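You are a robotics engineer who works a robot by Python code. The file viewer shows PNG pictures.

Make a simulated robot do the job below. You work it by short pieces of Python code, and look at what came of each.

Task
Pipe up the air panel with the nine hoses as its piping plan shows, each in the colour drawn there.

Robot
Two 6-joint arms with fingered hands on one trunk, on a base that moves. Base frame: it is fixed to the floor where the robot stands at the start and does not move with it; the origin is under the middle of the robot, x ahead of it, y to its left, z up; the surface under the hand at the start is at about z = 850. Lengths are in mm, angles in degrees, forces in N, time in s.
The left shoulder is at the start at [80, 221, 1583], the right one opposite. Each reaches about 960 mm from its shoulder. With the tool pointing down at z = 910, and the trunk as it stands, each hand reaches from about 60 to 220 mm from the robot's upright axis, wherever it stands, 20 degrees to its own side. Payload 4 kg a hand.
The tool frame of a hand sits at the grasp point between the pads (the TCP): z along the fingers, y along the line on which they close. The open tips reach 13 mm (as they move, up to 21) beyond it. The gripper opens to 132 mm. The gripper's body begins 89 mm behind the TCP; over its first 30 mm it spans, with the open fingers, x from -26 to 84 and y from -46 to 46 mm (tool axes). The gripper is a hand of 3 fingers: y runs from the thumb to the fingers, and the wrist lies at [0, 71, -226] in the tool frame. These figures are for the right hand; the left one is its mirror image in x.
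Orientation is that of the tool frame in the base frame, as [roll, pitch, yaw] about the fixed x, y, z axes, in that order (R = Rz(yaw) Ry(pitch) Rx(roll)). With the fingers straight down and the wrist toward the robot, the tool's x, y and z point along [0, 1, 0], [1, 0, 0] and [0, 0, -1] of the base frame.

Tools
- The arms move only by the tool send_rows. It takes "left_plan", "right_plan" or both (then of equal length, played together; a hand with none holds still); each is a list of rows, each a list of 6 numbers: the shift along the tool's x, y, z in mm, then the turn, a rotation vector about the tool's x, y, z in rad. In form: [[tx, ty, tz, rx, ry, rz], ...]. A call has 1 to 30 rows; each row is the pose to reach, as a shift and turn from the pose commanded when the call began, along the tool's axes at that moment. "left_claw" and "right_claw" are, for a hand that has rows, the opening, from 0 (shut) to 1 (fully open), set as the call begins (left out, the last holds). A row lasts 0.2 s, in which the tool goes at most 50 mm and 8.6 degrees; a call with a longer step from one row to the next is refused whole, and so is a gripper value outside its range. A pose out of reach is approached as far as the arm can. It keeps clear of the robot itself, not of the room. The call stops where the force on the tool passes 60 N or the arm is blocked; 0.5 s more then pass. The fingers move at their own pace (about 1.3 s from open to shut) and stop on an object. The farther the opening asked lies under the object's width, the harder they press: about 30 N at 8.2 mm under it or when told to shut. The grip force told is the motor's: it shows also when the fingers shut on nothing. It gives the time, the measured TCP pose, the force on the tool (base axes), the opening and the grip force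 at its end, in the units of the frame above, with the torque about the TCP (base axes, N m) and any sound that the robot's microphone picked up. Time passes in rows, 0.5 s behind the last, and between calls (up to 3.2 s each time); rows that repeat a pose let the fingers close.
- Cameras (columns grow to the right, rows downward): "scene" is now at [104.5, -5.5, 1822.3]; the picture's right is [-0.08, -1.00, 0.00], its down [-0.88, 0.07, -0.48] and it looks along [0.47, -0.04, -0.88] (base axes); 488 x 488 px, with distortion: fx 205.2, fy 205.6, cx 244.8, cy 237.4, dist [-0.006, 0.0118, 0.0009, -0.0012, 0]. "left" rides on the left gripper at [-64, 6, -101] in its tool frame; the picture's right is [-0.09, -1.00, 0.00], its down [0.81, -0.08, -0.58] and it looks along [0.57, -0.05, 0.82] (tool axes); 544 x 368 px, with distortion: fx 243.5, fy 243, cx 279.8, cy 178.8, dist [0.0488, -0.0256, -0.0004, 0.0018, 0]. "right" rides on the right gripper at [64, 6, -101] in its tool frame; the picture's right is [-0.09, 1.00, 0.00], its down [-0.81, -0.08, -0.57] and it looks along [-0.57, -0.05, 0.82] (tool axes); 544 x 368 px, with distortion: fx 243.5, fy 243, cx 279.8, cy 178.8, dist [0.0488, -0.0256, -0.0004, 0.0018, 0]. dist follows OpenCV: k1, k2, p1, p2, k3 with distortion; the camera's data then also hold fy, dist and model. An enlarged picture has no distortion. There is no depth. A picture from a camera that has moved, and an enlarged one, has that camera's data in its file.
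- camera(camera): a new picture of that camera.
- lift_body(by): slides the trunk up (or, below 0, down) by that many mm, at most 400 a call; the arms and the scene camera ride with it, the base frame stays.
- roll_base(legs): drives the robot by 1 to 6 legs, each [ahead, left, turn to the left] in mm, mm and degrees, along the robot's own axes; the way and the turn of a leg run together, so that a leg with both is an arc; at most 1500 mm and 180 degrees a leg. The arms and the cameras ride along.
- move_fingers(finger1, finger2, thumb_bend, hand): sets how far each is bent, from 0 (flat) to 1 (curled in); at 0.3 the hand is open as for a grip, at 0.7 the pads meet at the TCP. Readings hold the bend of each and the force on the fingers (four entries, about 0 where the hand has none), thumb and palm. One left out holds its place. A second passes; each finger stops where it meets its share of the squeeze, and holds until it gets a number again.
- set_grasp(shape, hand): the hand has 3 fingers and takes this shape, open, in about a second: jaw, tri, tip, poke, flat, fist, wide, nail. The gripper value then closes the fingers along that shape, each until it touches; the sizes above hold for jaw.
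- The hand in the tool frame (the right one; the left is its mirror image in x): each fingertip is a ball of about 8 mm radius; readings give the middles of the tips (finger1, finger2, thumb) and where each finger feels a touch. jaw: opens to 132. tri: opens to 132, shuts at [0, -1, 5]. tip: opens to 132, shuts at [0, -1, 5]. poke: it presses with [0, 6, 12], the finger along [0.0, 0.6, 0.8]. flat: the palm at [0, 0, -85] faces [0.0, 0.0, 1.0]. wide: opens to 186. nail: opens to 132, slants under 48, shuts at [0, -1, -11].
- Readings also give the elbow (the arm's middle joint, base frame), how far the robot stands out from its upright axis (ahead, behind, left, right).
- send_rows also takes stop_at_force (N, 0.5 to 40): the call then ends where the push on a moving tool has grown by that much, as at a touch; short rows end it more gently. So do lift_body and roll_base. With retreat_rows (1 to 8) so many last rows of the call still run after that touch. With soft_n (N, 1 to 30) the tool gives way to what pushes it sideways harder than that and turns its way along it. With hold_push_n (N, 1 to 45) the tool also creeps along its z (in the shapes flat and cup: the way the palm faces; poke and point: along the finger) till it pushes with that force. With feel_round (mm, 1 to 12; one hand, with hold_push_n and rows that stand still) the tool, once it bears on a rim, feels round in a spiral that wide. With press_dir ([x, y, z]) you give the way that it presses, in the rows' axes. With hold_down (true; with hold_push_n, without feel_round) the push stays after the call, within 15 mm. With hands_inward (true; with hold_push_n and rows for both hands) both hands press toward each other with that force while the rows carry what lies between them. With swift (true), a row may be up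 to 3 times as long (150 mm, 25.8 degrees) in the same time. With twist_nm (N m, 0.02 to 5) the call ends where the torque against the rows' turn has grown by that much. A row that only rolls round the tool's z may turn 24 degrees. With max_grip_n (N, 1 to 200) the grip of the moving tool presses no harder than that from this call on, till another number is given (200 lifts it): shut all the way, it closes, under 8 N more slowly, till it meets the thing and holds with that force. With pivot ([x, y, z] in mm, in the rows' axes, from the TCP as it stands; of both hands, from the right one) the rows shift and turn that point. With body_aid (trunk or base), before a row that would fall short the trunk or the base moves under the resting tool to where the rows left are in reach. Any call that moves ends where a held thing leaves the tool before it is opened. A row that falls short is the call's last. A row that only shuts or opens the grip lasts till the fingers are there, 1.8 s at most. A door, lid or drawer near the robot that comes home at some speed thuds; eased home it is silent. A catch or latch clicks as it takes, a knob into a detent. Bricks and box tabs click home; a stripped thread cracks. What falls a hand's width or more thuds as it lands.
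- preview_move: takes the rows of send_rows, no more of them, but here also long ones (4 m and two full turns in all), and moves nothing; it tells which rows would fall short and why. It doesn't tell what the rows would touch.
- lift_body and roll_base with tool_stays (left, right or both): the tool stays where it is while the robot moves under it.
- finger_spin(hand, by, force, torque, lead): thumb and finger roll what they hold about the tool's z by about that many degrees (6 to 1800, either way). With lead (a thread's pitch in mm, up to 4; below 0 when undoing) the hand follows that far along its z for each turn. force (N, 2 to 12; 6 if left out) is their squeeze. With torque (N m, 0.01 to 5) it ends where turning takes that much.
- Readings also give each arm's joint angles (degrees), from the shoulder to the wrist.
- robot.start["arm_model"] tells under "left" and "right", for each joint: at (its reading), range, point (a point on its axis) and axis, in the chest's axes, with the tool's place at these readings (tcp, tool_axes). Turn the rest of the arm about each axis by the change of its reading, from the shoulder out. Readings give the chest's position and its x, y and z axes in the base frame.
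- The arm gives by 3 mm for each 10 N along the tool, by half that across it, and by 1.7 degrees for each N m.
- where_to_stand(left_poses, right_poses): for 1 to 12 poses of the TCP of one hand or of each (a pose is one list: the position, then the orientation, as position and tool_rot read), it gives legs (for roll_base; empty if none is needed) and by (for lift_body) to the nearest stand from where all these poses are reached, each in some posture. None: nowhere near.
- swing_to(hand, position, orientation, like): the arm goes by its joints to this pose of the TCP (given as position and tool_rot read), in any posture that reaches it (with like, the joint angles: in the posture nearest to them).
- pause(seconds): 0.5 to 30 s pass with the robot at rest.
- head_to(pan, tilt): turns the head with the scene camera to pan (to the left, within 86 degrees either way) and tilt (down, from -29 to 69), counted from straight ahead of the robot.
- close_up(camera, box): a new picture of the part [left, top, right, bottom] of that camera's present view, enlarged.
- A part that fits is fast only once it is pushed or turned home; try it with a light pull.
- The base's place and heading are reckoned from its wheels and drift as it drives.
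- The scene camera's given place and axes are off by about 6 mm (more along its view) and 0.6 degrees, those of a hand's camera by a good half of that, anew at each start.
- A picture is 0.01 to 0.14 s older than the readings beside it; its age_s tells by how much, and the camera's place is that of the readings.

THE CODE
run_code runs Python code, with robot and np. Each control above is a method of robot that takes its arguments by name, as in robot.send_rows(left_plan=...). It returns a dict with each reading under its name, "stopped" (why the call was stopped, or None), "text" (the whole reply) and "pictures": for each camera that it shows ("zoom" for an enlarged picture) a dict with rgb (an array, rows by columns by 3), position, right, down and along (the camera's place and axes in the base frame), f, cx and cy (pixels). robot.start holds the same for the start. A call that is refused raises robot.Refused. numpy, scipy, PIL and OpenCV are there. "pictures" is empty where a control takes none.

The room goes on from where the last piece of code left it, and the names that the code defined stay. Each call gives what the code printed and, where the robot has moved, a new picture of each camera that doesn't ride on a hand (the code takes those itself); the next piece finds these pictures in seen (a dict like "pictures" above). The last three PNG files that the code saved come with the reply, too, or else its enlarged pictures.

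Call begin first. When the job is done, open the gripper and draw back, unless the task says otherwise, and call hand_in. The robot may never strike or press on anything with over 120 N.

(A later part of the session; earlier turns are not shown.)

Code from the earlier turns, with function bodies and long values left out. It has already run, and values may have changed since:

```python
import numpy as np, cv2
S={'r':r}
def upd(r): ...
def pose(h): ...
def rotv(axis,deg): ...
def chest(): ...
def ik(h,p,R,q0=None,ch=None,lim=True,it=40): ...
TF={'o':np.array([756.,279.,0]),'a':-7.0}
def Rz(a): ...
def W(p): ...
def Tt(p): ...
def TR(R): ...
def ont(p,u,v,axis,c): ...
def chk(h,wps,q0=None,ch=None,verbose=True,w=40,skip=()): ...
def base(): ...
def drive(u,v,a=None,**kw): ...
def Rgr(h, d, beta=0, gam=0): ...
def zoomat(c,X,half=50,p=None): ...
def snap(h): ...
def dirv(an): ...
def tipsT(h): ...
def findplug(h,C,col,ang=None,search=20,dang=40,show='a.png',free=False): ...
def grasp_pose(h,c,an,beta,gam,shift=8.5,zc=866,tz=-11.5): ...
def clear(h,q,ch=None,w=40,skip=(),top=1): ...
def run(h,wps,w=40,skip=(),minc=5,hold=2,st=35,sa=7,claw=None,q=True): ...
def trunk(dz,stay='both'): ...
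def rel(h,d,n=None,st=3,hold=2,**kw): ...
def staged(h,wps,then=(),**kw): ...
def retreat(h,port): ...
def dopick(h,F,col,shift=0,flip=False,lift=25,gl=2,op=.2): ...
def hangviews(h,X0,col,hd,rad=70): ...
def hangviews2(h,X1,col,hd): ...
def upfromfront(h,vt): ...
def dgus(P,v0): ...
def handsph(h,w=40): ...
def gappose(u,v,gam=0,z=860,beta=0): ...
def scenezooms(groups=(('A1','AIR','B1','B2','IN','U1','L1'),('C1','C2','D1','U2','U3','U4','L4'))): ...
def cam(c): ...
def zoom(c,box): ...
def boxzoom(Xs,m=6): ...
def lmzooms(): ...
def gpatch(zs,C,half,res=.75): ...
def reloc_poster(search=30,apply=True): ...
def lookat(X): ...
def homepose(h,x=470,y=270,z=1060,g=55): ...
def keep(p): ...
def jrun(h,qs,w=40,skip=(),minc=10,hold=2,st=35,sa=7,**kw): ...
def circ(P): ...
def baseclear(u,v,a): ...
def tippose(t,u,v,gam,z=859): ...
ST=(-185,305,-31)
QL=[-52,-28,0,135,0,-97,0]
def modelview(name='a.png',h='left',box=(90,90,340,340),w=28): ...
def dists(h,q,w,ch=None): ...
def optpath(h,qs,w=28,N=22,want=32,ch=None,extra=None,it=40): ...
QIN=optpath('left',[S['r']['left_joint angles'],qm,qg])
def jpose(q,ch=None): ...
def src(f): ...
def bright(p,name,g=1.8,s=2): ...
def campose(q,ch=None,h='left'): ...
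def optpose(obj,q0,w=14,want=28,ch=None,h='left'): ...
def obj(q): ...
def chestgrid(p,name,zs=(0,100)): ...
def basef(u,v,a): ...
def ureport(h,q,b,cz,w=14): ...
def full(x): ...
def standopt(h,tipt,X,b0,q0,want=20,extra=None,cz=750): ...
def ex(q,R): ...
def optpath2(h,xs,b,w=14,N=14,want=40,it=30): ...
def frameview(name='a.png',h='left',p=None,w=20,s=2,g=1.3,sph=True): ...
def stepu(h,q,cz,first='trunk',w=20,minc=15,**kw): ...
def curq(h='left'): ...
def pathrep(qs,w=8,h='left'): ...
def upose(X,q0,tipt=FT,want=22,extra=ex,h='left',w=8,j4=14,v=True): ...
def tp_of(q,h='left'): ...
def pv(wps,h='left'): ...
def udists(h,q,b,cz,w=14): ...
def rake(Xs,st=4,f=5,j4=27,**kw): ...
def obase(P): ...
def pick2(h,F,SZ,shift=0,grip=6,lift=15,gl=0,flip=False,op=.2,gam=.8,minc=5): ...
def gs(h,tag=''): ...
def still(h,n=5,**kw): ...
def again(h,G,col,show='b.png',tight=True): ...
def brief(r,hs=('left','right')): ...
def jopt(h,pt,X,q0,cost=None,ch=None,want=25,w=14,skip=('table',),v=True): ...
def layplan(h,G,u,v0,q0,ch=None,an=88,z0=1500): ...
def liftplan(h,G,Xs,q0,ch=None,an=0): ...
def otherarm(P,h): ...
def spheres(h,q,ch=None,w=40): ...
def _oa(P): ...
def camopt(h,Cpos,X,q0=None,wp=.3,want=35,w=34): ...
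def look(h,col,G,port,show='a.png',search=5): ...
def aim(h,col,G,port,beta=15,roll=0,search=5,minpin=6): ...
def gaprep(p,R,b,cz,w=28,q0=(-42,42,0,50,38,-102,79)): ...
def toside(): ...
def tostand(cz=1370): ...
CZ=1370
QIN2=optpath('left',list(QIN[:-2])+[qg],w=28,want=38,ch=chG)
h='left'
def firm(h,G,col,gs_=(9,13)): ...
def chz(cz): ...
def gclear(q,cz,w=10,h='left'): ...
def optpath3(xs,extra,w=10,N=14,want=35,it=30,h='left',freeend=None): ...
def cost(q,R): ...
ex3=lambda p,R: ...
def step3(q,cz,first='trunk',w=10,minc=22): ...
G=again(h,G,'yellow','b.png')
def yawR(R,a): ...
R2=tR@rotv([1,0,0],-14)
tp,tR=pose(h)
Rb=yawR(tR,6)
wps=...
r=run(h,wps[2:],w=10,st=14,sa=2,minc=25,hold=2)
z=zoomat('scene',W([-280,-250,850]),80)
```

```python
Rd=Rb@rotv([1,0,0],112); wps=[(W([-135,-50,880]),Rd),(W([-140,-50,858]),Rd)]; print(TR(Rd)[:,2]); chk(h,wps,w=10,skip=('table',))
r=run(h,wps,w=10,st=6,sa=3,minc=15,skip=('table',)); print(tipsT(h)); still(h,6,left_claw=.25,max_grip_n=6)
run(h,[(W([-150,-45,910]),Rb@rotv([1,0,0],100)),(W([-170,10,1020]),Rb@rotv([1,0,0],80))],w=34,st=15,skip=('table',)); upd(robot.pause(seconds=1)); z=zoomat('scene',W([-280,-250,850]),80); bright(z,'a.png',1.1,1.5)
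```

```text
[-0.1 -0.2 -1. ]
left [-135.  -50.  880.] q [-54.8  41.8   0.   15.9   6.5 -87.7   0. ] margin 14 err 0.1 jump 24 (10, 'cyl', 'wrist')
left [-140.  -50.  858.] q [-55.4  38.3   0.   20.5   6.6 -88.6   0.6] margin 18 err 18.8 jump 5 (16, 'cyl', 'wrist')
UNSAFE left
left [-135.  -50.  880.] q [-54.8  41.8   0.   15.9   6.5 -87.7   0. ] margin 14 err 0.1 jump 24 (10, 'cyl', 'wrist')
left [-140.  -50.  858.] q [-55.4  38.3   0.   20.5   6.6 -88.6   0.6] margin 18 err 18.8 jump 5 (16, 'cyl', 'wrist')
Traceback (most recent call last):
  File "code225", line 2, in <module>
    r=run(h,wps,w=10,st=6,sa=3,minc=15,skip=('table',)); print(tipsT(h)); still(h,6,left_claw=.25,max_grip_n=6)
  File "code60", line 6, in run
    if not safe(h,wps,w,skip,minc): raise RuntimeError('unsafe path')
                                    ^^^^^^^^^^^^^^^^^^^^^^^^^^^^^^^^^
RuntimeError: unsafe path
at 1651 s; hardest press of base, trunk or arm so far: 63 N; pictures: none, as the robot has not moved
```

```python
Rd=Rb@rotv([1,0,0],98); wps=[(W([-145,-48,880]),Rd),(W([-150,-48,865]),Rd)]; chk(h,wps,w=10,skip=('table',))
r=run(h,wps,w=10,st=6,sa=3,minc=15,skip=('table',)); print(tipsT(h),r['left_finger forces']); rel(h,[0,0,0],hold=1); still(h,6,left_claw=.16,max_grip_n=6)
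run(h,[(W([-155,-40,910]),Rb@rotv([1,0,0],92)),(W([-170,10,1020]),Rb@rotv([1,0,0],80))],w=24,st=15,skip=('table',)); upd(robot.pause(seconds=1)); z=zoomat('scene',W([-280,-250,850]),80); bright(z,'a.png',1.1,1.5)
```

```text
left [-145.  -48.  880.] q [-56.4  20.9   0.   53.    6.7 -89.6   3.3] margin 25 err 0.0 jump 6 (34, 'cyl', 'wrist')
left [-150.  -48.  865.] q [-57.   22.4   0.   47.9   6.8 -86.    3.4] margin 29 err 0.0 jump 5 (39, 'cyl', 'wrist')
[[-163.2  -44.9  878.7]
 [-137.9  -51.2  876.1]
 [-152.9  -31.8  870.1]] [0.1, 10.1, 0.0, 0.0, 9.8, 0.0]
at 1661 s; hardest press of base, trunk or arm so far: 63 N; pictures: scene, a.png
```

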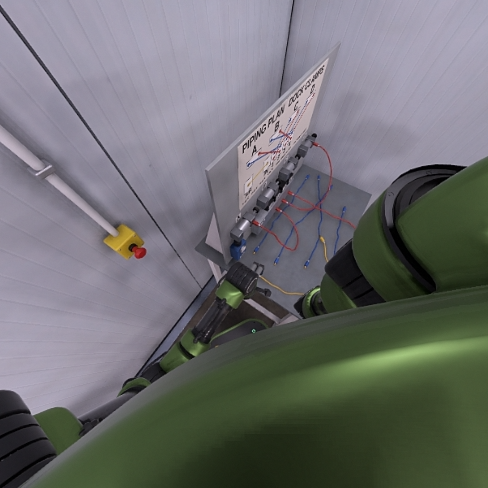

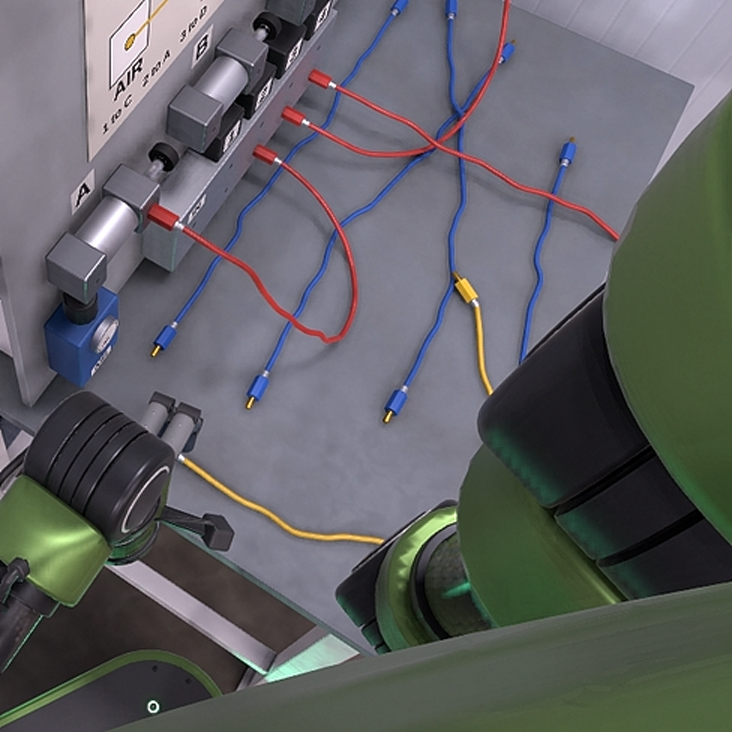

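```python
still(h,2,left_claw=.2); r=jrun(h,[QL],w=28,minc=25); drive(-260,318,-31); lookat([0,-400,1250]); reloc_poster(); drive(*ST); lookat([0,-400,1250]); reloc_poster(); print(base(),basef(*base()).round())
chG=chz(CZ); pg,Rg=gappose(120,-118,0,z=900); qg,e=ik('left',pg,Rg,q0=QIN[-1],ch=chG,lim=False); print(np.round(qg),e,clear('left',qg,chG,28,skip=('table','arm'),top=4))
QIN2=optpath('left',list(QIN2[:-2])+[qg],w=28,want=38,ch=chG)
print([min(clear(hh,curq(hh),chz(z_),28,skip=('arm',)) for z_ in np.linspace(1582,CZ,8)) for hh in('left','right')])
```

```text
jrun left 6 (95, 'air', 'finger')
left T [-105.5  145.3 1096.5] F [ 0.8  0.4 -0.6] w 25.8 g 0.0 q [-52 -28   0 135   0 -97   0]
base [-264.8  319.2  -31. ] None [310.0, 290.0, 410.0, 826.0]
poster n 13 shift [-0.06, -1.18, -0.05] med 0.13
base [-190.2  306.3  -31.4] None [309.0, 290.0, 411.0, 826.0]
poster n 11 shift [-1.1, -0.06, -0.04] med 0.12
[-189.5  306.2  -31.4] [ 59.  41. 191. 131. 194.]
[ -40.   38.    0.   60.   40. -109.   81.] 0.0008742155865347574 [(22, 'gusL', 'cam'), (33, 'panel', 'finger'), (41, 'wall', 'wrist'), (43, 'estop', 'up'), (861, 'body', 'elbow')]
path (29, 'gusL', 'cam') estop 42 margin 6 [108, 82, 76, 65, 45, 39, 37, 37, 37, 38, 38, 37, 37, 38, 38, 40, 42, 41, 39, 38, 36]
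[(90, 'estop', 'wrist'), (64, 'table', 'fore')]
at 1672 s; hardest press of base, trunk or arm so far: 63 N; pictures: scene, 1433_zoom.png, 1438_zoom.png, 1440_zoom.png
```

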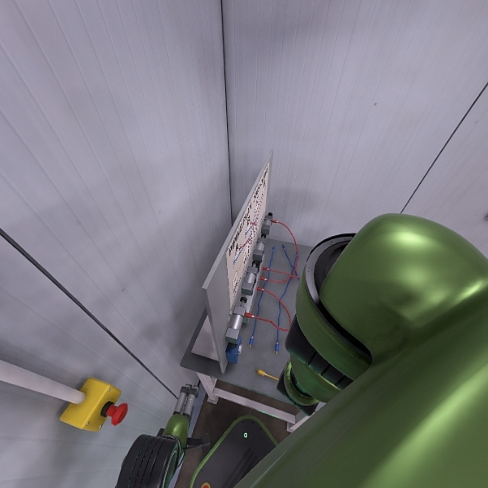

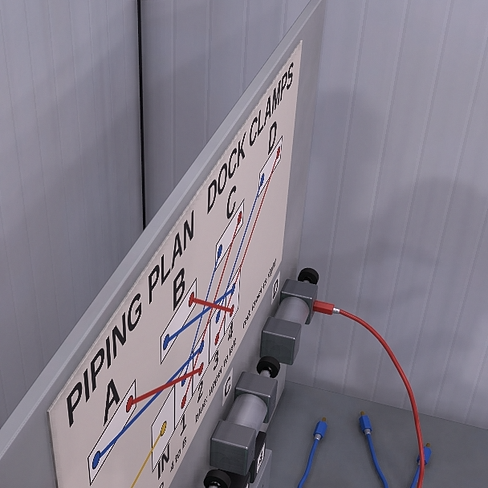

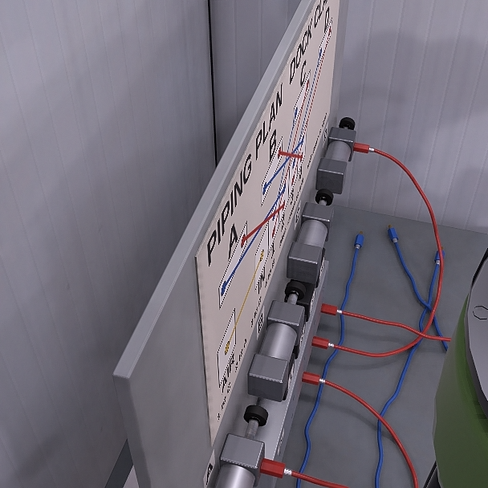

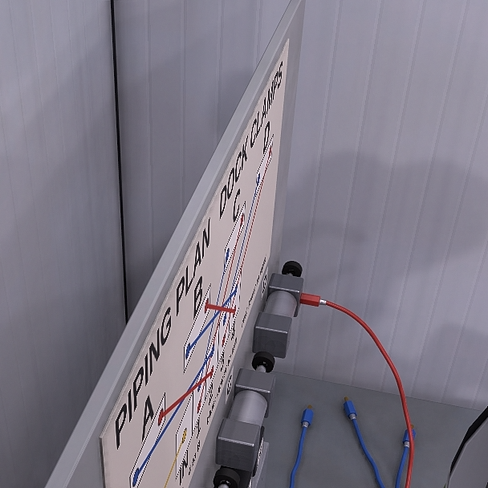

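```python
upd(robot.head_to(pan=-14,tilt=62)); trunk(CZ-chest()[0][2],stay=None)
r=jrun(h,QIN2[1:],w=28,stop_at_force=6,keepoff=False,minc=18,skip=('table',))
p=snap(h); bright(p,'c.png',1.5,1.5)
still(h,8,left_claw=.98); print(S['r']['left_fingertips'],tipsT(h)); p2=snap(h); bright(p2,'a.png',1.5,1.5)
F=findplug(h,[55,-99,857],'red',90,show='b.png',search=25)
```

```text
jrun left 38 (23, 'gusL', 'cam')
left T [ 121.2 -121.7  890. ] F [ 0.  -0.1  0.4] w 25.8 g 0.1 q [ -40   38    0   61   40 -109   81]
[[-11.8, 72.5, 4.5], [12.1, 72.1, 5.1], [-0.4, -73.7, 4.3]] [[ 193.7 -133.9  885.3]
 [ 193.4 -110.   884.7]
 [  47.6 -121.8  885.5]]
plug red coarse 0.70 [ 58.9 -97.5 856.9] rpy [ 4.7  0.1 89.7] n 105 32 med 0.05
at 1713 s; hardest press of base, trunk or arm so far: 63 N; pictures: scene, c.png, a.png, b.png
```

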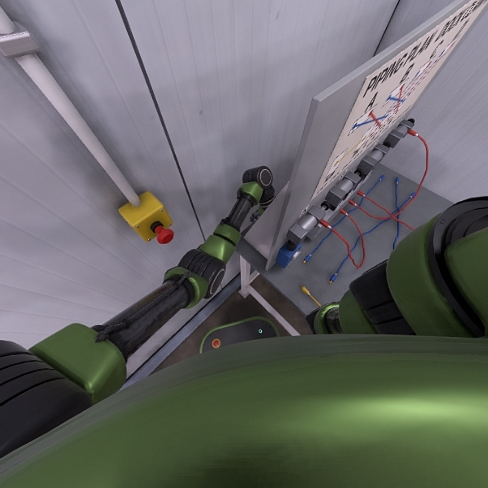

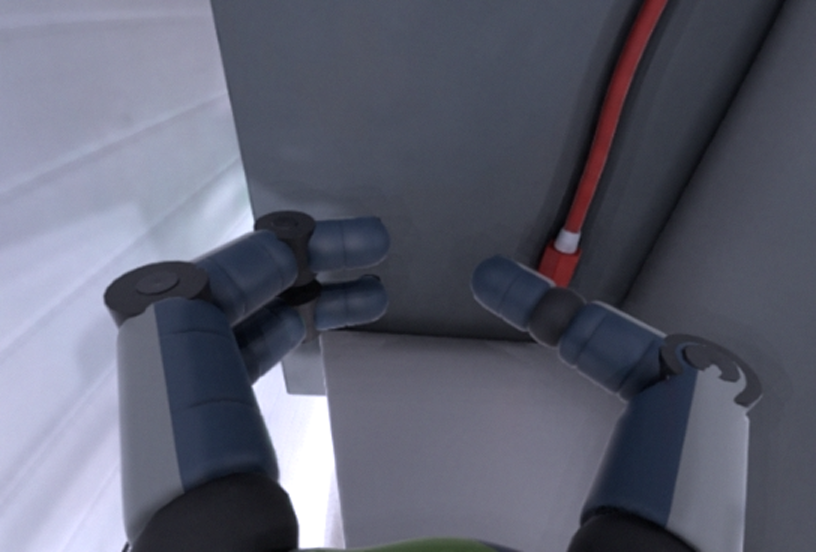

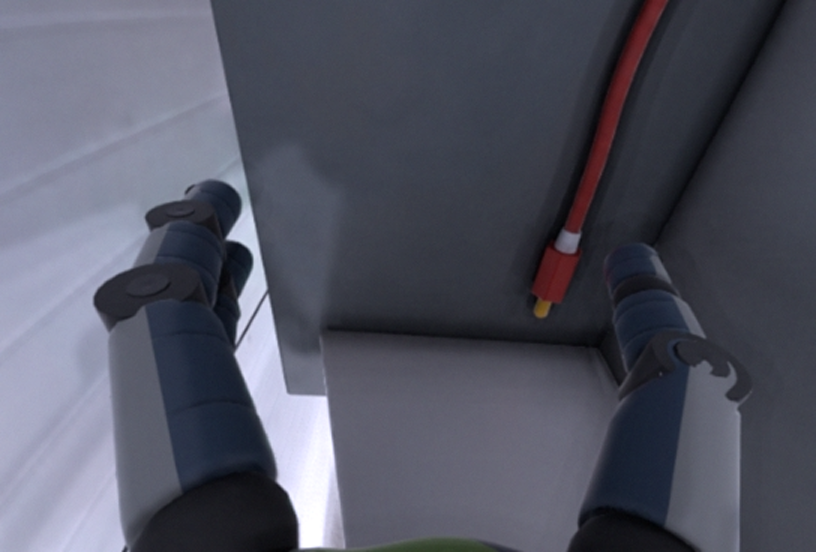

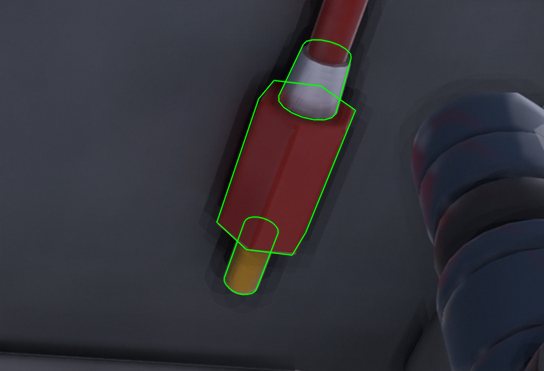

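```python
print('panel foot',ont(p2,660/1.5,243/1.5,2,850),ont(p2,770/1.5,20/1.5,2,850),'gusset foot',ont(p2,335/1.5,330/1.5,2,850),ont(p2,595/1.5,346/1.5,2,850),'edge',ont(p2,240/1.5,140/1.5,2,850))
TH=np.array(S['r']['left_fingertips'][2])
def tippose2(t,u,v,gam,z=861,beta=0):
    R=Rgr('left',dirv(90),beta,gam); return W([u,v,z])-R@np.array(t,float),R
_hs=handsph
def handsph(h,w=40):
    c_,r_=_hs(h,min(w,60))
    if w>60:
        f=(w-60)/72; L=[]
        for z_,y0,y1 in[(4.5,38,74),(-12,50,74),(-30,54,72),(-48,58,64),(-70,47,52)]:
            y=y0+(y1-y0)*f; L+=[[12,y,z_],[-12,y,z_],[0,-y-1,z_]]
        c_=c_.copy(); c_[:15]=L
    return c_,r_
wr=[tippose2(TH,39,-106,1,882,3),tippose2(TH,39,-106,1,864,3),tippose2(TH,80,-106,5,862,2),tippose2(TH,116,-106,13,862,2)]
q=curq()
for p_,R_ in wr:
    q,e=ik(h,p_,R_,q0=q,lim=False); print(Tt(p_).round(),np.round(q),clear(h,q,None,130,('table','arm'),4))
```

```text
panel foot [  13.  -112.5  850. ] [  16.6 -197.6  850. ] gusset foot [165.3 -43.  850. ] [ 17.9 -43.2 850. ] edge [ 196.8 -144.2  850. ]
[ 113. -106.  888.] [ -41.   37.    0.   62.   39. -111.   84.] [(16, 'gusL', 'cam'), (16, 'panel', 'finger'), (28, 'air', 'finger'), (48, 'estop', 'up'), (837, 'body', 'elbow')]
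[ 113. -106.  870.] [ -41.   37.    0.   59.   38. -109.   82.] [(15, 'gusL', 'fore'), (16, 'panel', 'finger'), (30, 'air', 'finger'), (40, 'apron', 'tip'), (836, 'body', 'elbow')]
[ 153. -106.  873.] [ -39.   38.    0.   59.   34. -109.   78.] [(18, 'gusL', 'cam'), (28, 'wall', 'wrist'), (38, 'apron', 'tip'), (39, 'estop', 'up'), (867, 'body', 'elbow')]
[ 187. -106.  883.] [ -38.   38.    0.   61.   26. -109.   76.] [(18, 'wall', 'tip'), (31, 'gusL', 'cam'), (38, 'apron', 'tip'), (38, 'estop', 'up'), (871, 'body', 'elbow')]
at 1713 s; hardest press of base, trunk or arm so far: 63 N; pictures: none, as the robot has not moved
```

```python
run(h,[tippose2(TH,40,-106,1,882,1),tippose2(TH,40,-105,1,867,2)],w=130,skip=('table',),minc=12,st=6); print(tipsT(h))
r=upd(robot.send_rows(left_plan=[[0,0,1.2*k,0,0,0] for k in range(1,9)],stop_at_force=2)); t=tipsT(h); print(r['stopped'],t); bright(snap(h),'a.png',1.5,1.2)
zt=t[2,2]+1.3
run(h,[tippose2(TH,42,-105,2,zt,2),tippose2(TH,78,-105,5,zt,2)],w=130,skip=('table',),minc=12,st=3,sa=1); print(tipsT(h)); bright(snap(h),'b.png',1.5,1.2)
```

```text
[[ 186.4 -114.7  867. ]
 [ 186.   -90.8  867.2]
 [  40.2 -103.3  865. ]]
stopped in row 8 (left hand): the force on the tool changed by as much as was asked; the commanded pose now lies on the row's line, as far along as the tool got [[ 186.  -113.6  859.2]
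 [ 185.5  -89.7  859.3]
 [  39.8 -102.7  857.4]]
[[ 223.  -118.3  870.3]
 [ 222.7  -94.4  870.6]
 [  77.3 -106.   858.7]]
at 1721 s; hardest press of base, trunk or arm so far: 63 N; pictures: scene, a.png, b.png
```

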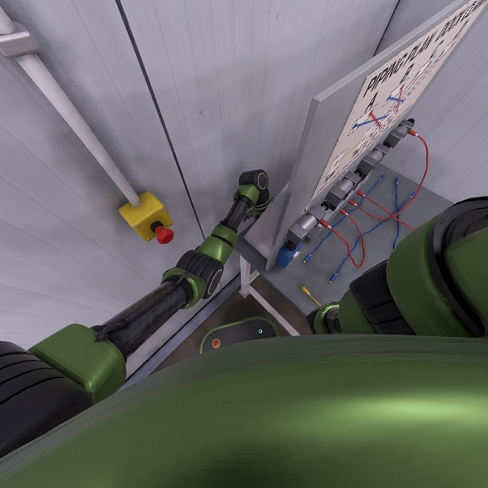

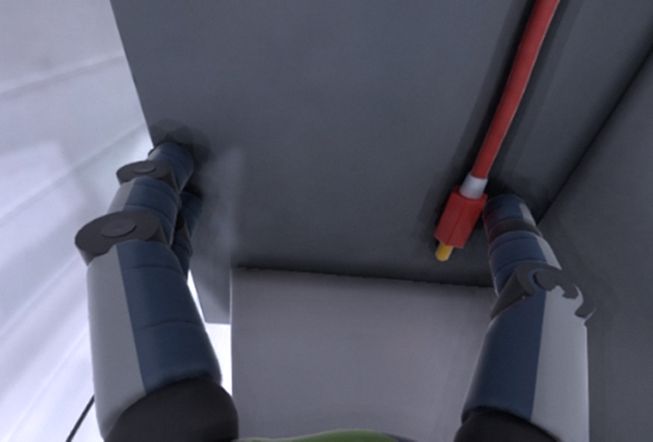

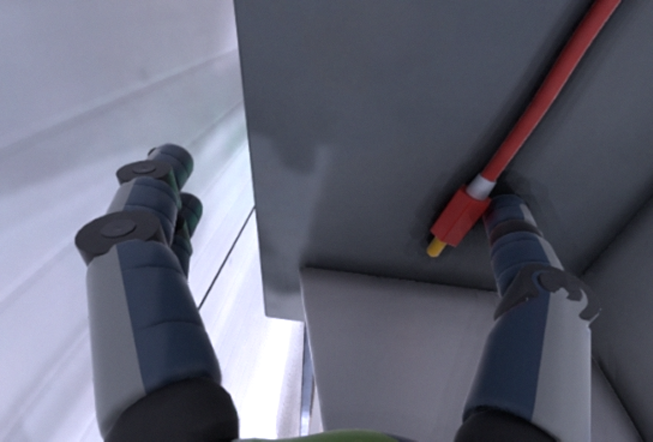

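```python
run(h,[tippose2(TH,74,-106,5,zt,1),tippose2(TH,72,-124,5,zt,0),tippose2(TH,111,-126,12,zt,0)],w=130,skip=('table',),minc=14,st=3,sa=1); print(tipsT(h)); bright(snap(h),'a.png',1.5,1.2)
run(h,[tippose2(TH,106,-126,11,zt+3,0),tippose2(TH,100,-122,10,zt+28,0),tippose2(TH,60,-118,2,zt+32,0)],w=130,skip=('table',),minc=14,st=8,sa=2); still(h,7,left_claw=.2)
F=findplug(h,[128,-103,857],'red',75,show='b.png',search=25); bright(snap(h),'c.png',1.5,1.2)
```

```text
UNSAFE left
left [ 147.  -105.8  869.4] q [ -38.9   36.7    0.    60.7   34.4 -108.3   78.1] margin 7 err 0.1 jump 1 (13, 'gusL', 'cam')
left [ 145.  -123.6  869.4] q [ -39.5   39.3    0.    56.1   34.3 -105.5   77. ] margin 10 err 0.0 jump 5 (28, 'gusL', 'cam')
left [ 182.2 -125.6  878.3] q [ -38.8   40.3    0.    56.5   27.4 -105.4   75.2] margin 9 err 0.0 jump 3 (22, 'wall', 'tip')
Traceback (most recent call last):
  File "code231", line 1, in <module>
    run(h,[tippose2(TH,74,-106,5,zt,1),tippose2(TH,72,-124,5,zt,0),tippose2(TH,111,-126,12,zt,0)],w=130,skip=('table',),minc=14,st=3,sa=1); print(tipsT(h)); bright(snap(h),'a.png',1.5,1.2)
    ~~~^^^^^^^^^^^^^^^^^^^^^^^^^^^^^^^^^^^^^^^^^^^^^^^^^^^^^^^^^^^^^^^^^^^^^^^^^^^^^^^^^^^^^^^^^^^^^^^^^^^^^^^^^^^^^^^^^^^^^^^^^^^^^^^^^^^
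  File "code60", line 6, in run
    if not safe(h,wps,w,skip,minc): raise RuntimeError('unsafe path')
                                    ^^^^^^^^^^^^^^^^^^^^^^^^^^^^^^^^^
RuntimeError: unsafe path
at 1721 s; hardest press of base, trunk or arm so far: 63 N; pictures: none, as the robot has not moved
```

```python
run(h,[tippose2(TH,74,-108,5,zt,2),tippose2(TH,72,-124,5,zt,0),tippose2(TH,111,-126,12,zt,0)],w=130,skip=('table',),minc=12,st=3,sa=1); print(tipsT(h)); bright(snap(h),'a.png',1.5,1.2)
run(h,[tippose2(TH,106,-126,11,zt+3,0),tippose2(TH,100,-122,10,zt+28,0),tippose2(TH,60,-118,2,zt+32,0)],w=130,skip=('table',),minc=14,st=8,sa=2); still(h,7,left_claw=.2)
F=findplug(h,[128,-103,857],'red',75,show='b.png',search=25); bright(snap(h),'c.png',1.5,1.2)
```

```text
[[ 254.4 -136.9  889.4]
 [ 254.2 -113.   888.6]
 [ 111.6 -125.5  858.2]]
plug red coarse 0.80 [ 129.2 -106.4  857.2] rpy [ 5.   1.3 74.2] n 104 32 med 0.08
at 1733 s; hardest press of base, trunk or arm so far: 63 N; pictures: scene, a.png, b.png, c.png
```

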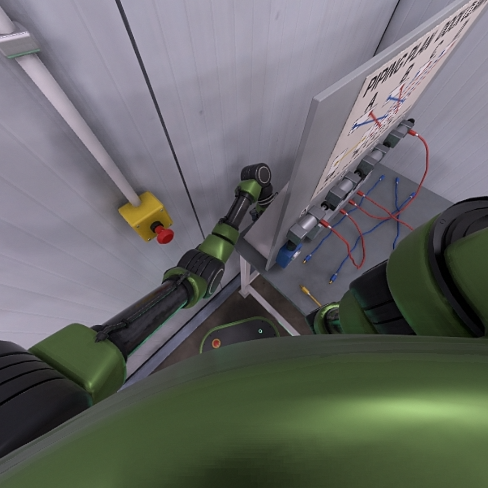

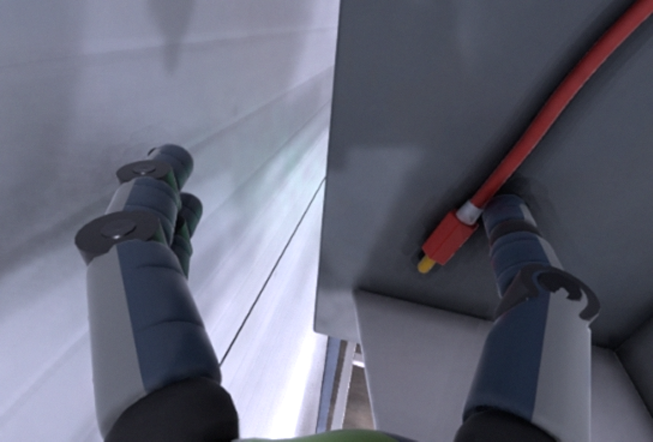

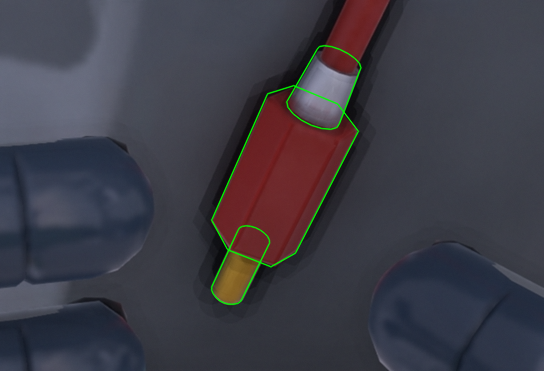

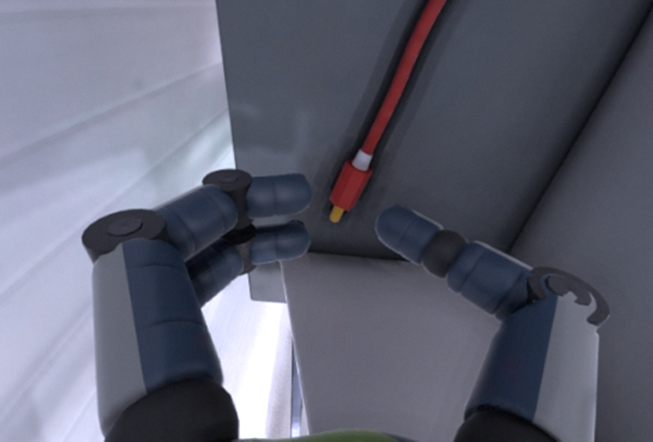

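```python
gp,gR=grasp_pose(h,F['T'],F['an'],0,.8,shift=0,zc=860); qp,e=ik(h,gp,gR,lim=False); print(np.round(qp),e,clear(h,qp,None,28,('table','arm','apron'),4))
gp,gR=grasp_pose(h,F['T'],F['an'],0,.8,shift=0,zc=876); qp,e=ik(h,gp,gR,lim=False)
def hosedir(p):
    hh=max(p[2]-857,0); th=np.radians(min(84,hh/3.2)); return np.array([.1*np.cos(th),np.cos(th),np.sin(th)]),hh
def ex4(p,R):
    d,hh=hosedir(p); wgt=min(hh,450)/450
    return np.r_[max(0,p[0]-140)*.6,(d@R[:,2])*110*wgt,(1-d@R[:,0])*22*wgt**2]
def cost(q,R): return np.r_[(R[:,0]-[0,.1,1])*30,q[4]*.05]
qT=jopt(h,np.zeros(3),np.array([120,-250,1560.]),np.array([-42,20,0,120,-8,-70,-80.]),cost,chz(1582),want=45,w=10,skip=('table','arm'))
qM=jopt(h,np.zeros(3),np.array([140,-280,1180.]),np.array([-42,25,0,85,10,-50,0.]),lambda q,R:np.r_[(R[:,2]-[0,-.97,.2])*30,(R[:,0]-[.9,0,.4])*10],chz(1400),want=35,w=10,skip=('table','arm'))
PE=optpath3([(qp,CZ),(QIN2[16],CZ),(qM,1400),(qT,1582)],ex4,N=18,it=50)
for q,cz in PE: p_,R_=jpose(q,chz(cz)); d,hh=hosedir(p_); print(round(hh),(R_.T@d).round(2),end='; ')
```

```text
[ -40.   40.    0.   51.   34. -112.   62.] 0.002163365202803531 [(11, 'gusL', 'cam'), (37, 'wall', 'wrist'), (38, 'estop', 'up'), (44, 'panel', 'finger'), (877, 'body', 'elbow')]
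q [-43.  34.   0. 108.  -8. -47. -83.] pt [ 120. -250. 1560.] z [-0.32, -0.94, 0.09] x [0.0, 0.09, 1.0] (59, 'estop', 'fore')
q [-42.  26.   0.  92.  17. -60. -26.] pt [ 140. -280. 1180.] z [-0.09, -0.98, 0.18] x [0.99, -0.06, 0.13] (35, 'gusL', 'wrist')
[ -39   39    0   61   36 -109   61] 1354 [ 140. -149.  878.] x [ 0.3  0.9 -0.2] (32, 'gusL', 'fore') trunk1st (11, 'gusL', 'cam') arm1st (33, 'wall', 'wrist')
[ -39   37    0   64   38 -106   59] 1351 [ 140. -162.  883.] x [ 0.3  0.9 -0.3] (33, 'gusL', 'fore') trunk1st (31, 'gusL', 'fore') arm1st (33, 'wall', 'wrist')
[ -38   35    0   68   39 -103   55] 1343 [ 140. -173.  880.] x [ 0.3  0.9 -0.4] (32, 'gusL', 'fore') trunk1st (30, 'gusL', 'fore') arm1st (33, 'wall', 'wrist')
[-38  33   0  71  40 -99  48] 1331 [ 141. -190.  879.] x [ 0.3  0.8 -0.5] (32, 'gusL', 'fore') trunk1st (29, 'gusL', 'fore') arm1st (33, 'wall', 'wrist')
[-38  32   0  73  40 -95  36] 1319 [ 143. -211.  884.] x [ 0.5  0.7 -0.6] (33, 'gusL', 'fore') trunk1st (29, 'gusL', 'fore') arm1st (33, 'wall', 'wrist')
[-37  30   0  77  38 -90  21] 1308 [ 146. -235.  907.] x [ 0.6  0.4 -0.7] (31, 'gusL', 'fore') trunk1st (30, 'gusL', 'fore') arm1st (34, 'gusL', 'fore')
[-40  33   0  89  36 -75   4] 1335 [ 141. -290. 1126.] x [ 0.8  0.  -0.5] (43, 'gusL', 'fore') trunk1st (34, 'wall', 'wrist') arm1st (35, 'gusL', 'fore')
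[-40  30   0  91  30 -72  -5] 1338 [ 140. -282. 1126.] x [ 0.9 -0.  -0.4] (35, 'gusL', 'fore') trunk1st (44, 'gusL', 'fore') arm1st (34, 'gusL', 'fore')
[-40  28   0  92  25 -70 -13] 1350 [ 141. -276. 1126.] x [ 1.  -0.  -0.2] (35, 'gusL', 'fore') trunk1st (38, 'gusL', 'fore') arm1st (31, 'gusL', 'fore')
[-41  27   0  92  20 -67 -21] 1365 [ 141. -273. 1126.] x [ 1.  -0.1 -0. ] (35, 'gusL', 'wrist') trunk1st (38, 'gusL', 'fore') arm1st (30, 'gusL', 'wrist')
[-41  26   0  92  14 -64 -29] 1383 [ 140. -273. 1148.] x [ 1.  -0.1  0.2] (35, 'gusL', 'wrist') trunk1st (40, 'gusL', 'fore') arm1st (29, 'gusL', 'wrist')
[-42  27   0  94   9 -61 -38] 1409 [ 128. -275. 1190.] x [ 0.9 -0.1  0.4] (35, 'gusL', 'wrist') trunk1st (42, 'gusL', 'wrist') arm1st (27, 'gusL', 'wrist')
[-44  28   0  96   5 -58 -48] 1440 [ 108. -278. 1252.] x [ 0.8 -0.1  0.6] (36, 'gusL', 'wrist') trunk1st (40, 'estop', 'fore') arm1st (27, 'gusL', 'wrist')
[-45  29   0  99   1 -55 -58] 1477 [  88. -277. 1332.] x [ 0.6 -0.1  0.8] (37, 'panel', 'finger') trunk1st (38, 'estop', 'fore') arm1st (31, 'gusL', 'wrist')
[-45  31   0 102  -2 -53 -66] 1514 [  88. -271. 1410.] x [ 0.4 -0.1  0.9] (35, 'panel', 'finger') trunk1st (37, 'panel', 'finger') arm1st (35, 'panel', 'finger')
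[-45  33   0 105  -5 -50 -74] 1551 [  96. -262. 1491.] x [0.2 0.  1. ] (42, 'panel', 'finger') trunk1st (35, 'panel', 'finger') arm1st (41, 'panel', 'finger')
[-43  34   0 108  -8 -47 -83] 1582 [ 116. -248. 1563.] x [0.  0.1 1. ] (59, 'estop', 'fore') trunk1st (50, 'panel', 'fore') arm1st (43, 'estop', 'fore')
6 [ 1.  -0.2 -0. ]; 21 [ 0.9 -0.1 -0.3]; 26 [ 0.9 -0.1 -0.4]; 23 [ 0.9 -0.1 -0.5]; 22 [ 0.8 -0.1 -0.6]; 27 [ 0.6 -0.2 -0.8]; 50 [ 0.3 -0.1 -0.9]; 269 [-0.5  0.8 -0.1]; 269 [-0.4  0.9 -0. ]; 269 [-0.2  1.  -0. ]; 269 [-0.  1. -0.]; 291 [ 0.2  1.  -0. ]; 333 [ 0.4  0.9 -0. ]; 395 [ 0.6  0.8 -0. ]; 475 [0.8 0.6 0. ]; 553 [0.9 0.4 0. ]; 634 [1.  0.2 0. ]; 706 [ 1. -0. -0.];
at 1733 s; hardest press of base, trunk or arm so far: 63 N; pictures: none, as the robot has not moved
```

```python
PE4=PE; low=[(qp,CZ)]; qa,qb=qp,PE4[9][0]
for f,zz,vv in((.15,900,-145),(.32,945,-185),(.5,990,-220),(.67,1035,-245),(.84,1080,-262)):
    qi=qa+(qb-qa)*f; cz=CZ+(PE4[9][1]-CZ)*f
    def cost(q,R): d,hh=hosedir([0,0,zz]); return np.r_[(d@R[:,2])*12,(q-qi)[[4,5,6]]*.25]
    low.append((jopt(h,np.zeros(3),np.array([140.,vv,zz]),qi,cost,chz(cz),want=33,w=10,skip=('table','arm','apron'),v=False),cz))
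PE=low+PE4[9:]
for (qa,za),(qb,zb) in zip(PE,PE[1:]):
    p_,R_=jpose(qb,chz(zb)); d,hh=hosedir(p_)
    print(np.round(qb).astype(int),round(zb),p_.round(),(R_.T@d).round(1),'T1',min(gclear(qa+(qb-qa)*f,zb) for f in(0,.5,1)),'A1',min(gclear(qa+(qb-qa)*f,za) for f in(.3,.6,1)))
```

```text
[ -40   38    0   65   38 -107   75] 1367 [ 136. -143.  903.] [ 0.9  0.1 -0.4] T1 (12, 'gusL', 'cam') A1 (19, 'gusL', 'cam')
[ -40   34    0   77   34 -107   49] 1364 [ 136. -183.  948.] [ 0.5 -0.1 -0.9] T1 (32, 'gusL', 'fore') A1 (33, 'gusL', 'fore')
[-40  30   0  86  31 -99  28] 1360 [ 136. -218.  993.] [ 0.   0.2 -1. ] T1 (32, 'gusL', 'fore') A1 (33, 'gusL', 'palm')
[-38  25   0  89  37 -82   4] 1357 [ 136. -243. 1038.] [-0.4  0.6 -0.7] T1 (32, 'gusL', 'palm') A1 (33, 'gusL', 'palm')
[-40  25   0  91  31 -73  -5] 1354 [ 136. -260. 1083.] [-0.3  0.9 -0.4] T1 (32, 'gusL', 'palm') A1 (33, 'gusL', 'palm')
[-40  28   0  92  25 -70 -13] 1350 [ 141. -276. 1126.] [-0.2  1.  -0. ] T1 (32, 'gusL', 'palm') A1 (35, 'gusL', 'fore')
[-41  27   0  92  20 -67 -21] 1365 [ 141. -273. 1126.] [-0.  1. -0.] T1 (35, 'gusL', 'wrist') A1 (30, 'gusL', 'wrist')
[-41  26   0  92  14 -64 -29] 1383 [ 140. -273. 1148.] [ 0.2  1.  -0. ] T1 (35, 'gusL', 'wrist') A1 (29, 'gusL', 'wrist')
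[-42  27   0  94   9 -61 -38] 1409 [ 128. -275. 1190.] [ 0.4  0.9 -0. ] T1 (35, 'gusL', 'wrist') A1 (27, 'gusL', 'wrist')
[-44  28   0  96   5 -58 -48] 1440 [ 108. -278. 1252.] [ 0.6  0.8 -0. ] T1 (36, 'gusL', 'wrist') A1 (27, 'gusL', 'wrist')
[-45  29   0  99   1 -55 -58] 1477 [  88. -277. 1332.] [0.8 0.6 0. ] T1 (37, 'panel', 'finger') A1 (31, 'gusL', 'wrist')
[-45  31   0 102  -2 -53 -66] 1514 [  88. -271. 1410.] [0.9 0.4 0. ] T1 (35, 'panel', 'finger') A1 (35, 'panel', 'finger')
[-45  33   0 105  -5 -50 -74] 1551 [  96. -262. 1491.] [1.  0.2 0. ] T1 (35, 'panel', 'finger') A1 (37, 'panel', 'finger')
[-43  34   0 108  -8 -47 -83] 1582 [ 116. -248. 1563.] [ 1. -0. -0.] T1 (50, 'panel', 'fore') A1 (43, 'estop', 'fore')
at 1733 s; hardest press of base, trunk or arm so far: 63 N; pictures: none, as the robot has not moved
```

```python
F['col']='red'; G=pick2(h,F,850,shift=.3,minc=8); G=firm(h,G,'red')
```

```text
UNSAFE left
left [ 129.8 -106.9  868.5] q [ -39.7   39.5    0.    54.7   34.9 -114.8   64.1] margin 0 err 0.0 jump 5 (13, 'gusL', 'cam')
left [ 129.8 -106.9  856.5] q [ -39.7   39.7    0.    52.5   34.4 -113.1   62.8] margin 2 err 0.0 jump 2 (12, 'gusL', 'cam')
Traceback (most recent call last):
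  File "code235", line 1, in <module>
    F['col']='red'; G=pick2(h,F,850,shift=.3,minc=8); G=firm(h,G,'red')
                      ~~~~~^^^^^^^^^^^^^^^^^^^^^^^^^
  File "code172", line 4, in pick2
    run(h,[(gp+[0,0,14],gR),(gp+[0,0,2],gR)],skip=('table',),claw=op,hold=2,st=20,w=op*132,minc=minc)
    ~~~^^^^^^^^^^^^^^^^^^^^^^^^^^^^^^^^^^^^^^^^^^^^^^^^^^^^^^^^^^^^^^^^^^^^^^^^^^^^^^^^^^^^^^^^^^^^^^
  File "code60", line 6, in run
    if not safe(h,wps,w,skip,minc): raise RuntimeError('unsafe path')
                                    ^^^^^^^^^^^^^^^^^^^^^^^^^^^^^^^^^
RuntimeError: unsafe path
at 1733 s; hardest press of base, trunk or arm so far: 63 N; pictures: none, as the robot has not moved
```

```python
q,e=ik(h,*pose(h),ch=chz(1392),lim=False); print(gclear(q,1392,28),ik(h,*grasp_pose(h,F['T'],F['an'],0,.8,shift=0,zc=860),ch=chz(1392),lim=False)[0].round())
q,e=ik(h,*grasp_pose(h,F['T'],F['an'],0,.8,shift=0,zc=860),ch=chz(1392),lim=False); print(clear(h,q,chz(1392),28,('table','arm','apron'),4))
trunk(1392-chest()[0][2],stay='left'); G=pick2(h,F,850,shift=.3,minc=8); G=firm(h,G,'red')
```

```text
(24, 'gusL', 'cam') [ -40.   40.    0.   46.   33. -109.   60.]
[(11, 'gusL', 'cam'), (27, 'estop', 'elbow'), (37, 'wall', 'wrist'), (44, 'panel', 'finger'), (884, 'body', 'elbow')]
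down: tips z [859.  859.1 859.4] mid err [-1.7 -1.5]
shut w 11.6 g 5.6 ff [2.9, 2.0] 4.3 tips [[-11.5, 14.3, -10.1], [12.5, 14.1, -11.3], [-0.6, -14.0, -12.1]] touch [[-11.2, 8.7, -8.0], [11.3, 8.0, -8.4], [0.1, -8.3, -9.0]] F [-0.6  0.3  2.9]
lift w 8.3 g 5.8 ff [2.8, 1.9] 4.2 tips [[-11.8, 12.5, -9.9], [12.2, 13.1, -11.3], [0.2, -12.3, -12.1]] touch [[-8.3, 6.9, -4.5], [13.6, 7.1, -4.5], [-0.1, -6.1, -9.0]] F [0.4 0.6 0. ]
inhand c [ 3.  -0.5 -3.1] beta -0.8 yaw 1.7 roll 0 n 56 26 med 0.05 sd [0.4 0.1 0.6 2.  0.6 0.2]
g9 w 7.9 g 9.3 ff [4.2, 3.9] 7.7 tips [[-11.8, 11.9, -11.3], [12.2, 13.1, -11.3], [0.4, -11.0, -12.8]] touch [[-8.7, 6.6, -3.9], [11.6, 6.6, -5.3], [-0.1, -5.9, -9.3]] F [-0.   0.2 -0.2]
g13 w 7.9 g 12.8 ff [5.5, 4.9] 9.9 tips [[-11.8, 11.9, -11.3], [12.2, 13.1, -11.3], [0.4, -11.0, -12.8]] touch [[-9.2, 7.0, -4.0], [12.6, 6.0, -5.4], [0.0, -5.6, -9.3]] F [-0.1 -0.1 -0.3]
inhand c [ 3.1 -0.7 -3.3] beta -1.6 yaw 1.5 roll 2 n 55 med 0.05
wait w 7.8 g 13.4 ff [6.0, 5.5] 11.2 tips [[-11.8, 11.9, -11.3], [11.7, 12.3, -11.4], [0.1, -12.0, -11.7]] touch [[-8.9, 7.2, -4.0], [11.5, 7.4, -4.2], [0.6, -6.5, -8.8]] F [-0.   0.  -0.3]
inhand c [ 3.  -1.  -3.3] beta -1.5 yaw 1.4 roll 2 n 53 med 0.05
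at 1752 s; hardest press of base, trunk or arm so far: 63 N; pictures: scene, b.png, a.png
```

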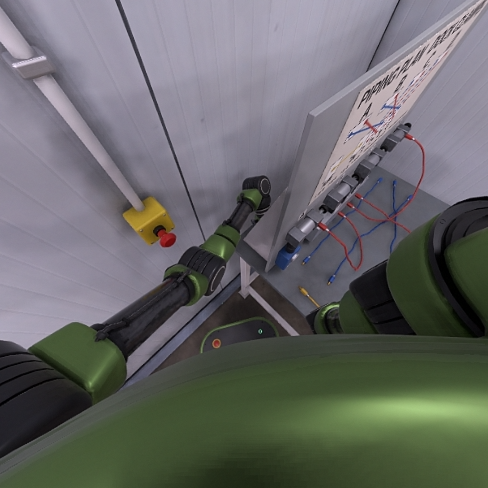

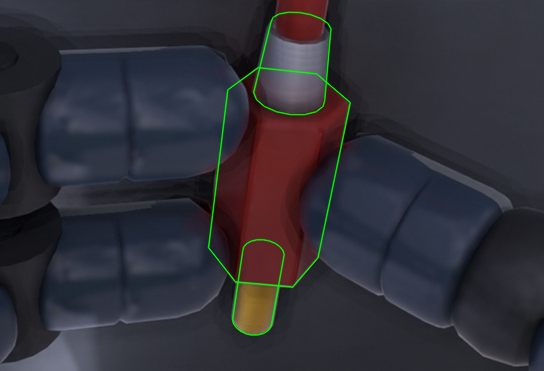

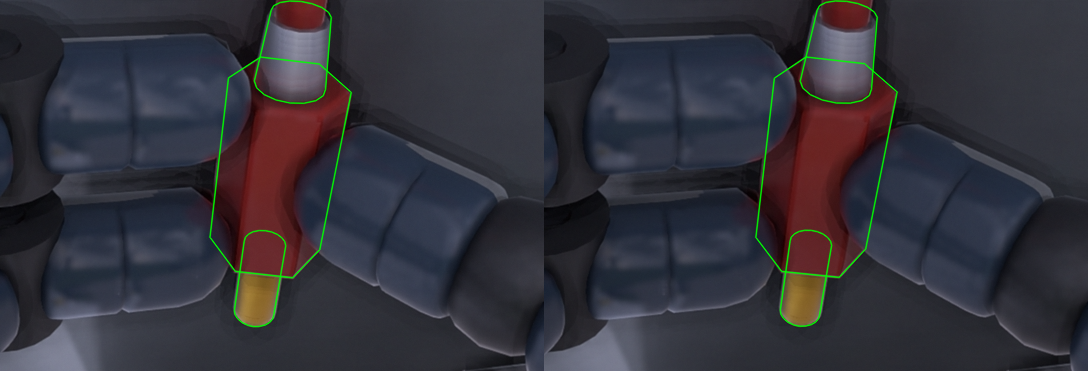

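```python
run(h,[(pose(h)[0]+Rz(TF['a'])@np.array([4,-25,3.]),pose(h)[1]@rotv([0,1,0],-4))],w=10,skip=('table',),minc=8,st=8); print(np.round(curq()))
trunk(1362-chest()[0][2],stay='left'); qs=[PE[i][0] for i in range(1,9)]; qs[0]=qs[0]-[0,0,0,0,0,-2,14]
print([min(gclear(a+(b-a)*f,chest()[0][2]) for f in(.3,.6,1)) for a,b in zip([curq()]+qs,qs)])
```

```text
[ -40.   42.    0.   47.   35. -108.   59.]
[(30, 'gusL', 'fore'), (31, 'gusL', 'fore'), (32, 'gusL', 'palm'), (33, 'gusL', 'palm'), (34, 'gusL', 'palm'), (38, 'gusL', 'fore'), (34, 'gusL', 'wrist'), (28, 'gusL', 'wrist')]
at 1755 s; hardest press of base, trunk or arm so far: 63 N; pictures: scene
```

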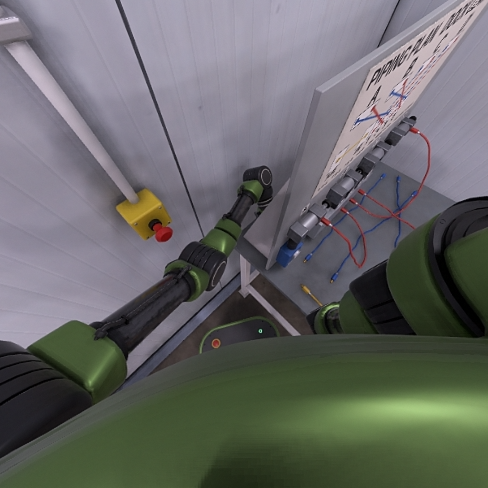

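```python
r=jrun(h,qs[:7],w=10,minc=18,st=16,sa=5.5,hold=1,skip=('table',)); gs(h); G=again(h,G,'red','b.png'); bright(snap(h),'a.png',1.5,1.2)
```

```text
jrun left 29 (30, 'gusL', 'fore')
left T [ 144.3 -274.5 1123.7] F [1.3 0.9 0. ] w 7.2 g 13.3 q [-41  27   0  92  20 -67 -21]
 w 7.2 g 13.3 ff [6.4, 6.0] 12.1 tips [[-11.8, 11.9, -11.3], [11.7, 12.3, -11.4], [0.1, -12.5, -12.3]] touch [[-10.2, 7.4, -3.7], [13.2, 7.6, -4.4], [0.0, -6.8, -8.6]] F [1.1 1.1 0. ]
inhand c [ 3.4 -1.  -2.8] beta -1.6 yaw 2.1 roll 59 n 53 med 0.04
at 1762 s; hardest press of base, trunk or arm so far: 63 N; pictures: scene, b.png, a.png
```

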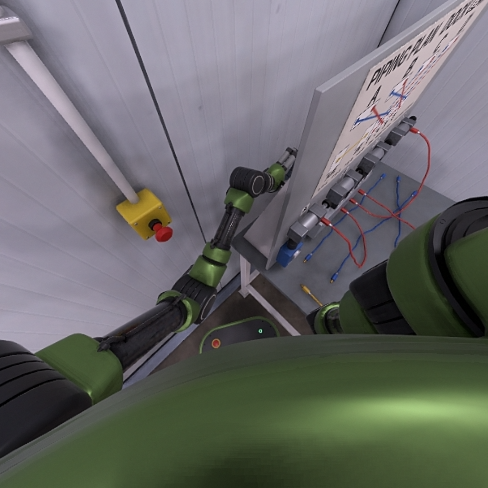

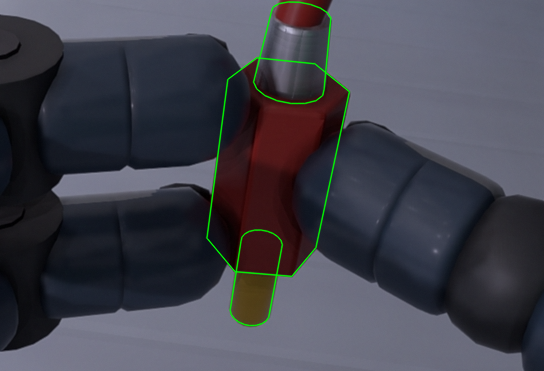

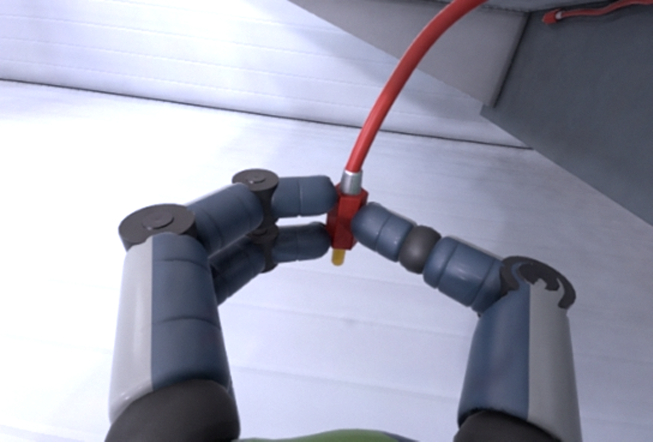

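```python
def step4(q,cz,w=10,minc=22):
    qa=curq(h); za=chest()[0][2]; fs=np.linspace(0,1,4)
    m=min(gclear(a,z_,w) for a,z_ in [(qa,za+(cz-za)*f) for f in fs[1:]]+[(qa+(q-qa)*f,cz) for f in fs])
    if m[0]<minc: raise RuntimeError('unsafe %s'%(m,))
    dz=min(float(cz-za),S['r']['trunk travel left (down, up)'][1]-4)
    if abs(dz)>3:
        r=upd(robot.lift_body(by=dz))
        if r['stopped']: brief(r); raise RuntimeError('trunk stopped')
    jrun(h,[q],w=w,minc=minc-8,hold=1,skip=('table',),st=14,sa=4)
for i in range(8,15):
    step4(*PE[i])
    if S['r']['left_grip_width']<5: break
gs(h); G=again(h,G,'red','b.png'); bright(snap(h),'a.png',1.5,1.2)
```

```text
jrun left 4 (35, 'gusL', 'wrist')
left T [ 143.  -273.8 1146. ] F [ 0.2 -0.7 -0.5] w 7.3 g 12.6 q [-41  26   0  92  14 -64 -29]
jrun left 4 (34, 'gusL', 'wrist')
left T [ 132.5 -275.7 1189.1] F [ 0.1 -0.2 -0.8] w 7.5 g 13.0 q [-42  27   0  94   9 -61 -38]
jrun left 4 (35, 'gusL', 'wrist')
left T [ 112.4 -280.2 1249. ] F [-0.1 -0.8  0.3] w 7.6 g 13.1 q [-44  28   0  96   4 -58 -48]
jrun left 4 (36, 'panel', 'finger')
left T [  92.5 -280.4 1331. ] F [ 0.   0.5 -0.5] w 7.6 g 13.5 q [-45  30   0  98   1 -55 -58]
jrun left 4 (34, 'panel', 'finger')
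left T [  93.3 -275.2 1410. ] F [ 0.1 -0.2  0.5] w 7.5 g 13.1 q [-45  31   0 101  -2 -53 -66]
jrun left 4 (37, 'panel', 'finger')
left T [ 101.9 -265.5 1485.2] F [ 0.3  1.  -0.2] w 7.5 g 12.8 q [-45  33   0 104  -5 -50 -74]
jrun left 4 (54, 'panel', 'fore')
left T [ 118.  -249.5 1561.2] F [-0.8 -0.3 -0.7] w 7.5 g 13.5 q [-44  34   0 108  -8 -48 -83]
 w 7.5 g 13.5 ff [7.0, 5.1] 12.0 tips [[-11.8, 11.9, -11.3], [11.7, 12.3, -11.4], [0.4, -11.6, -12.2]] touch [[-7.4, 7.1, -5.0], [12.4, 8.1, -3.5], [-0.7, -5.4, -9.5]] F [-0.7 -0.4 -0.7]
inhand c [ 3.2 -1.1 -2.4] beta -2.5 yaw 2.0 roll 55 n 50 med 0.03
at 1784 s; hardest press of base, trunk or arm so far: 63 N; pictures: scene, b.png, a.png
```

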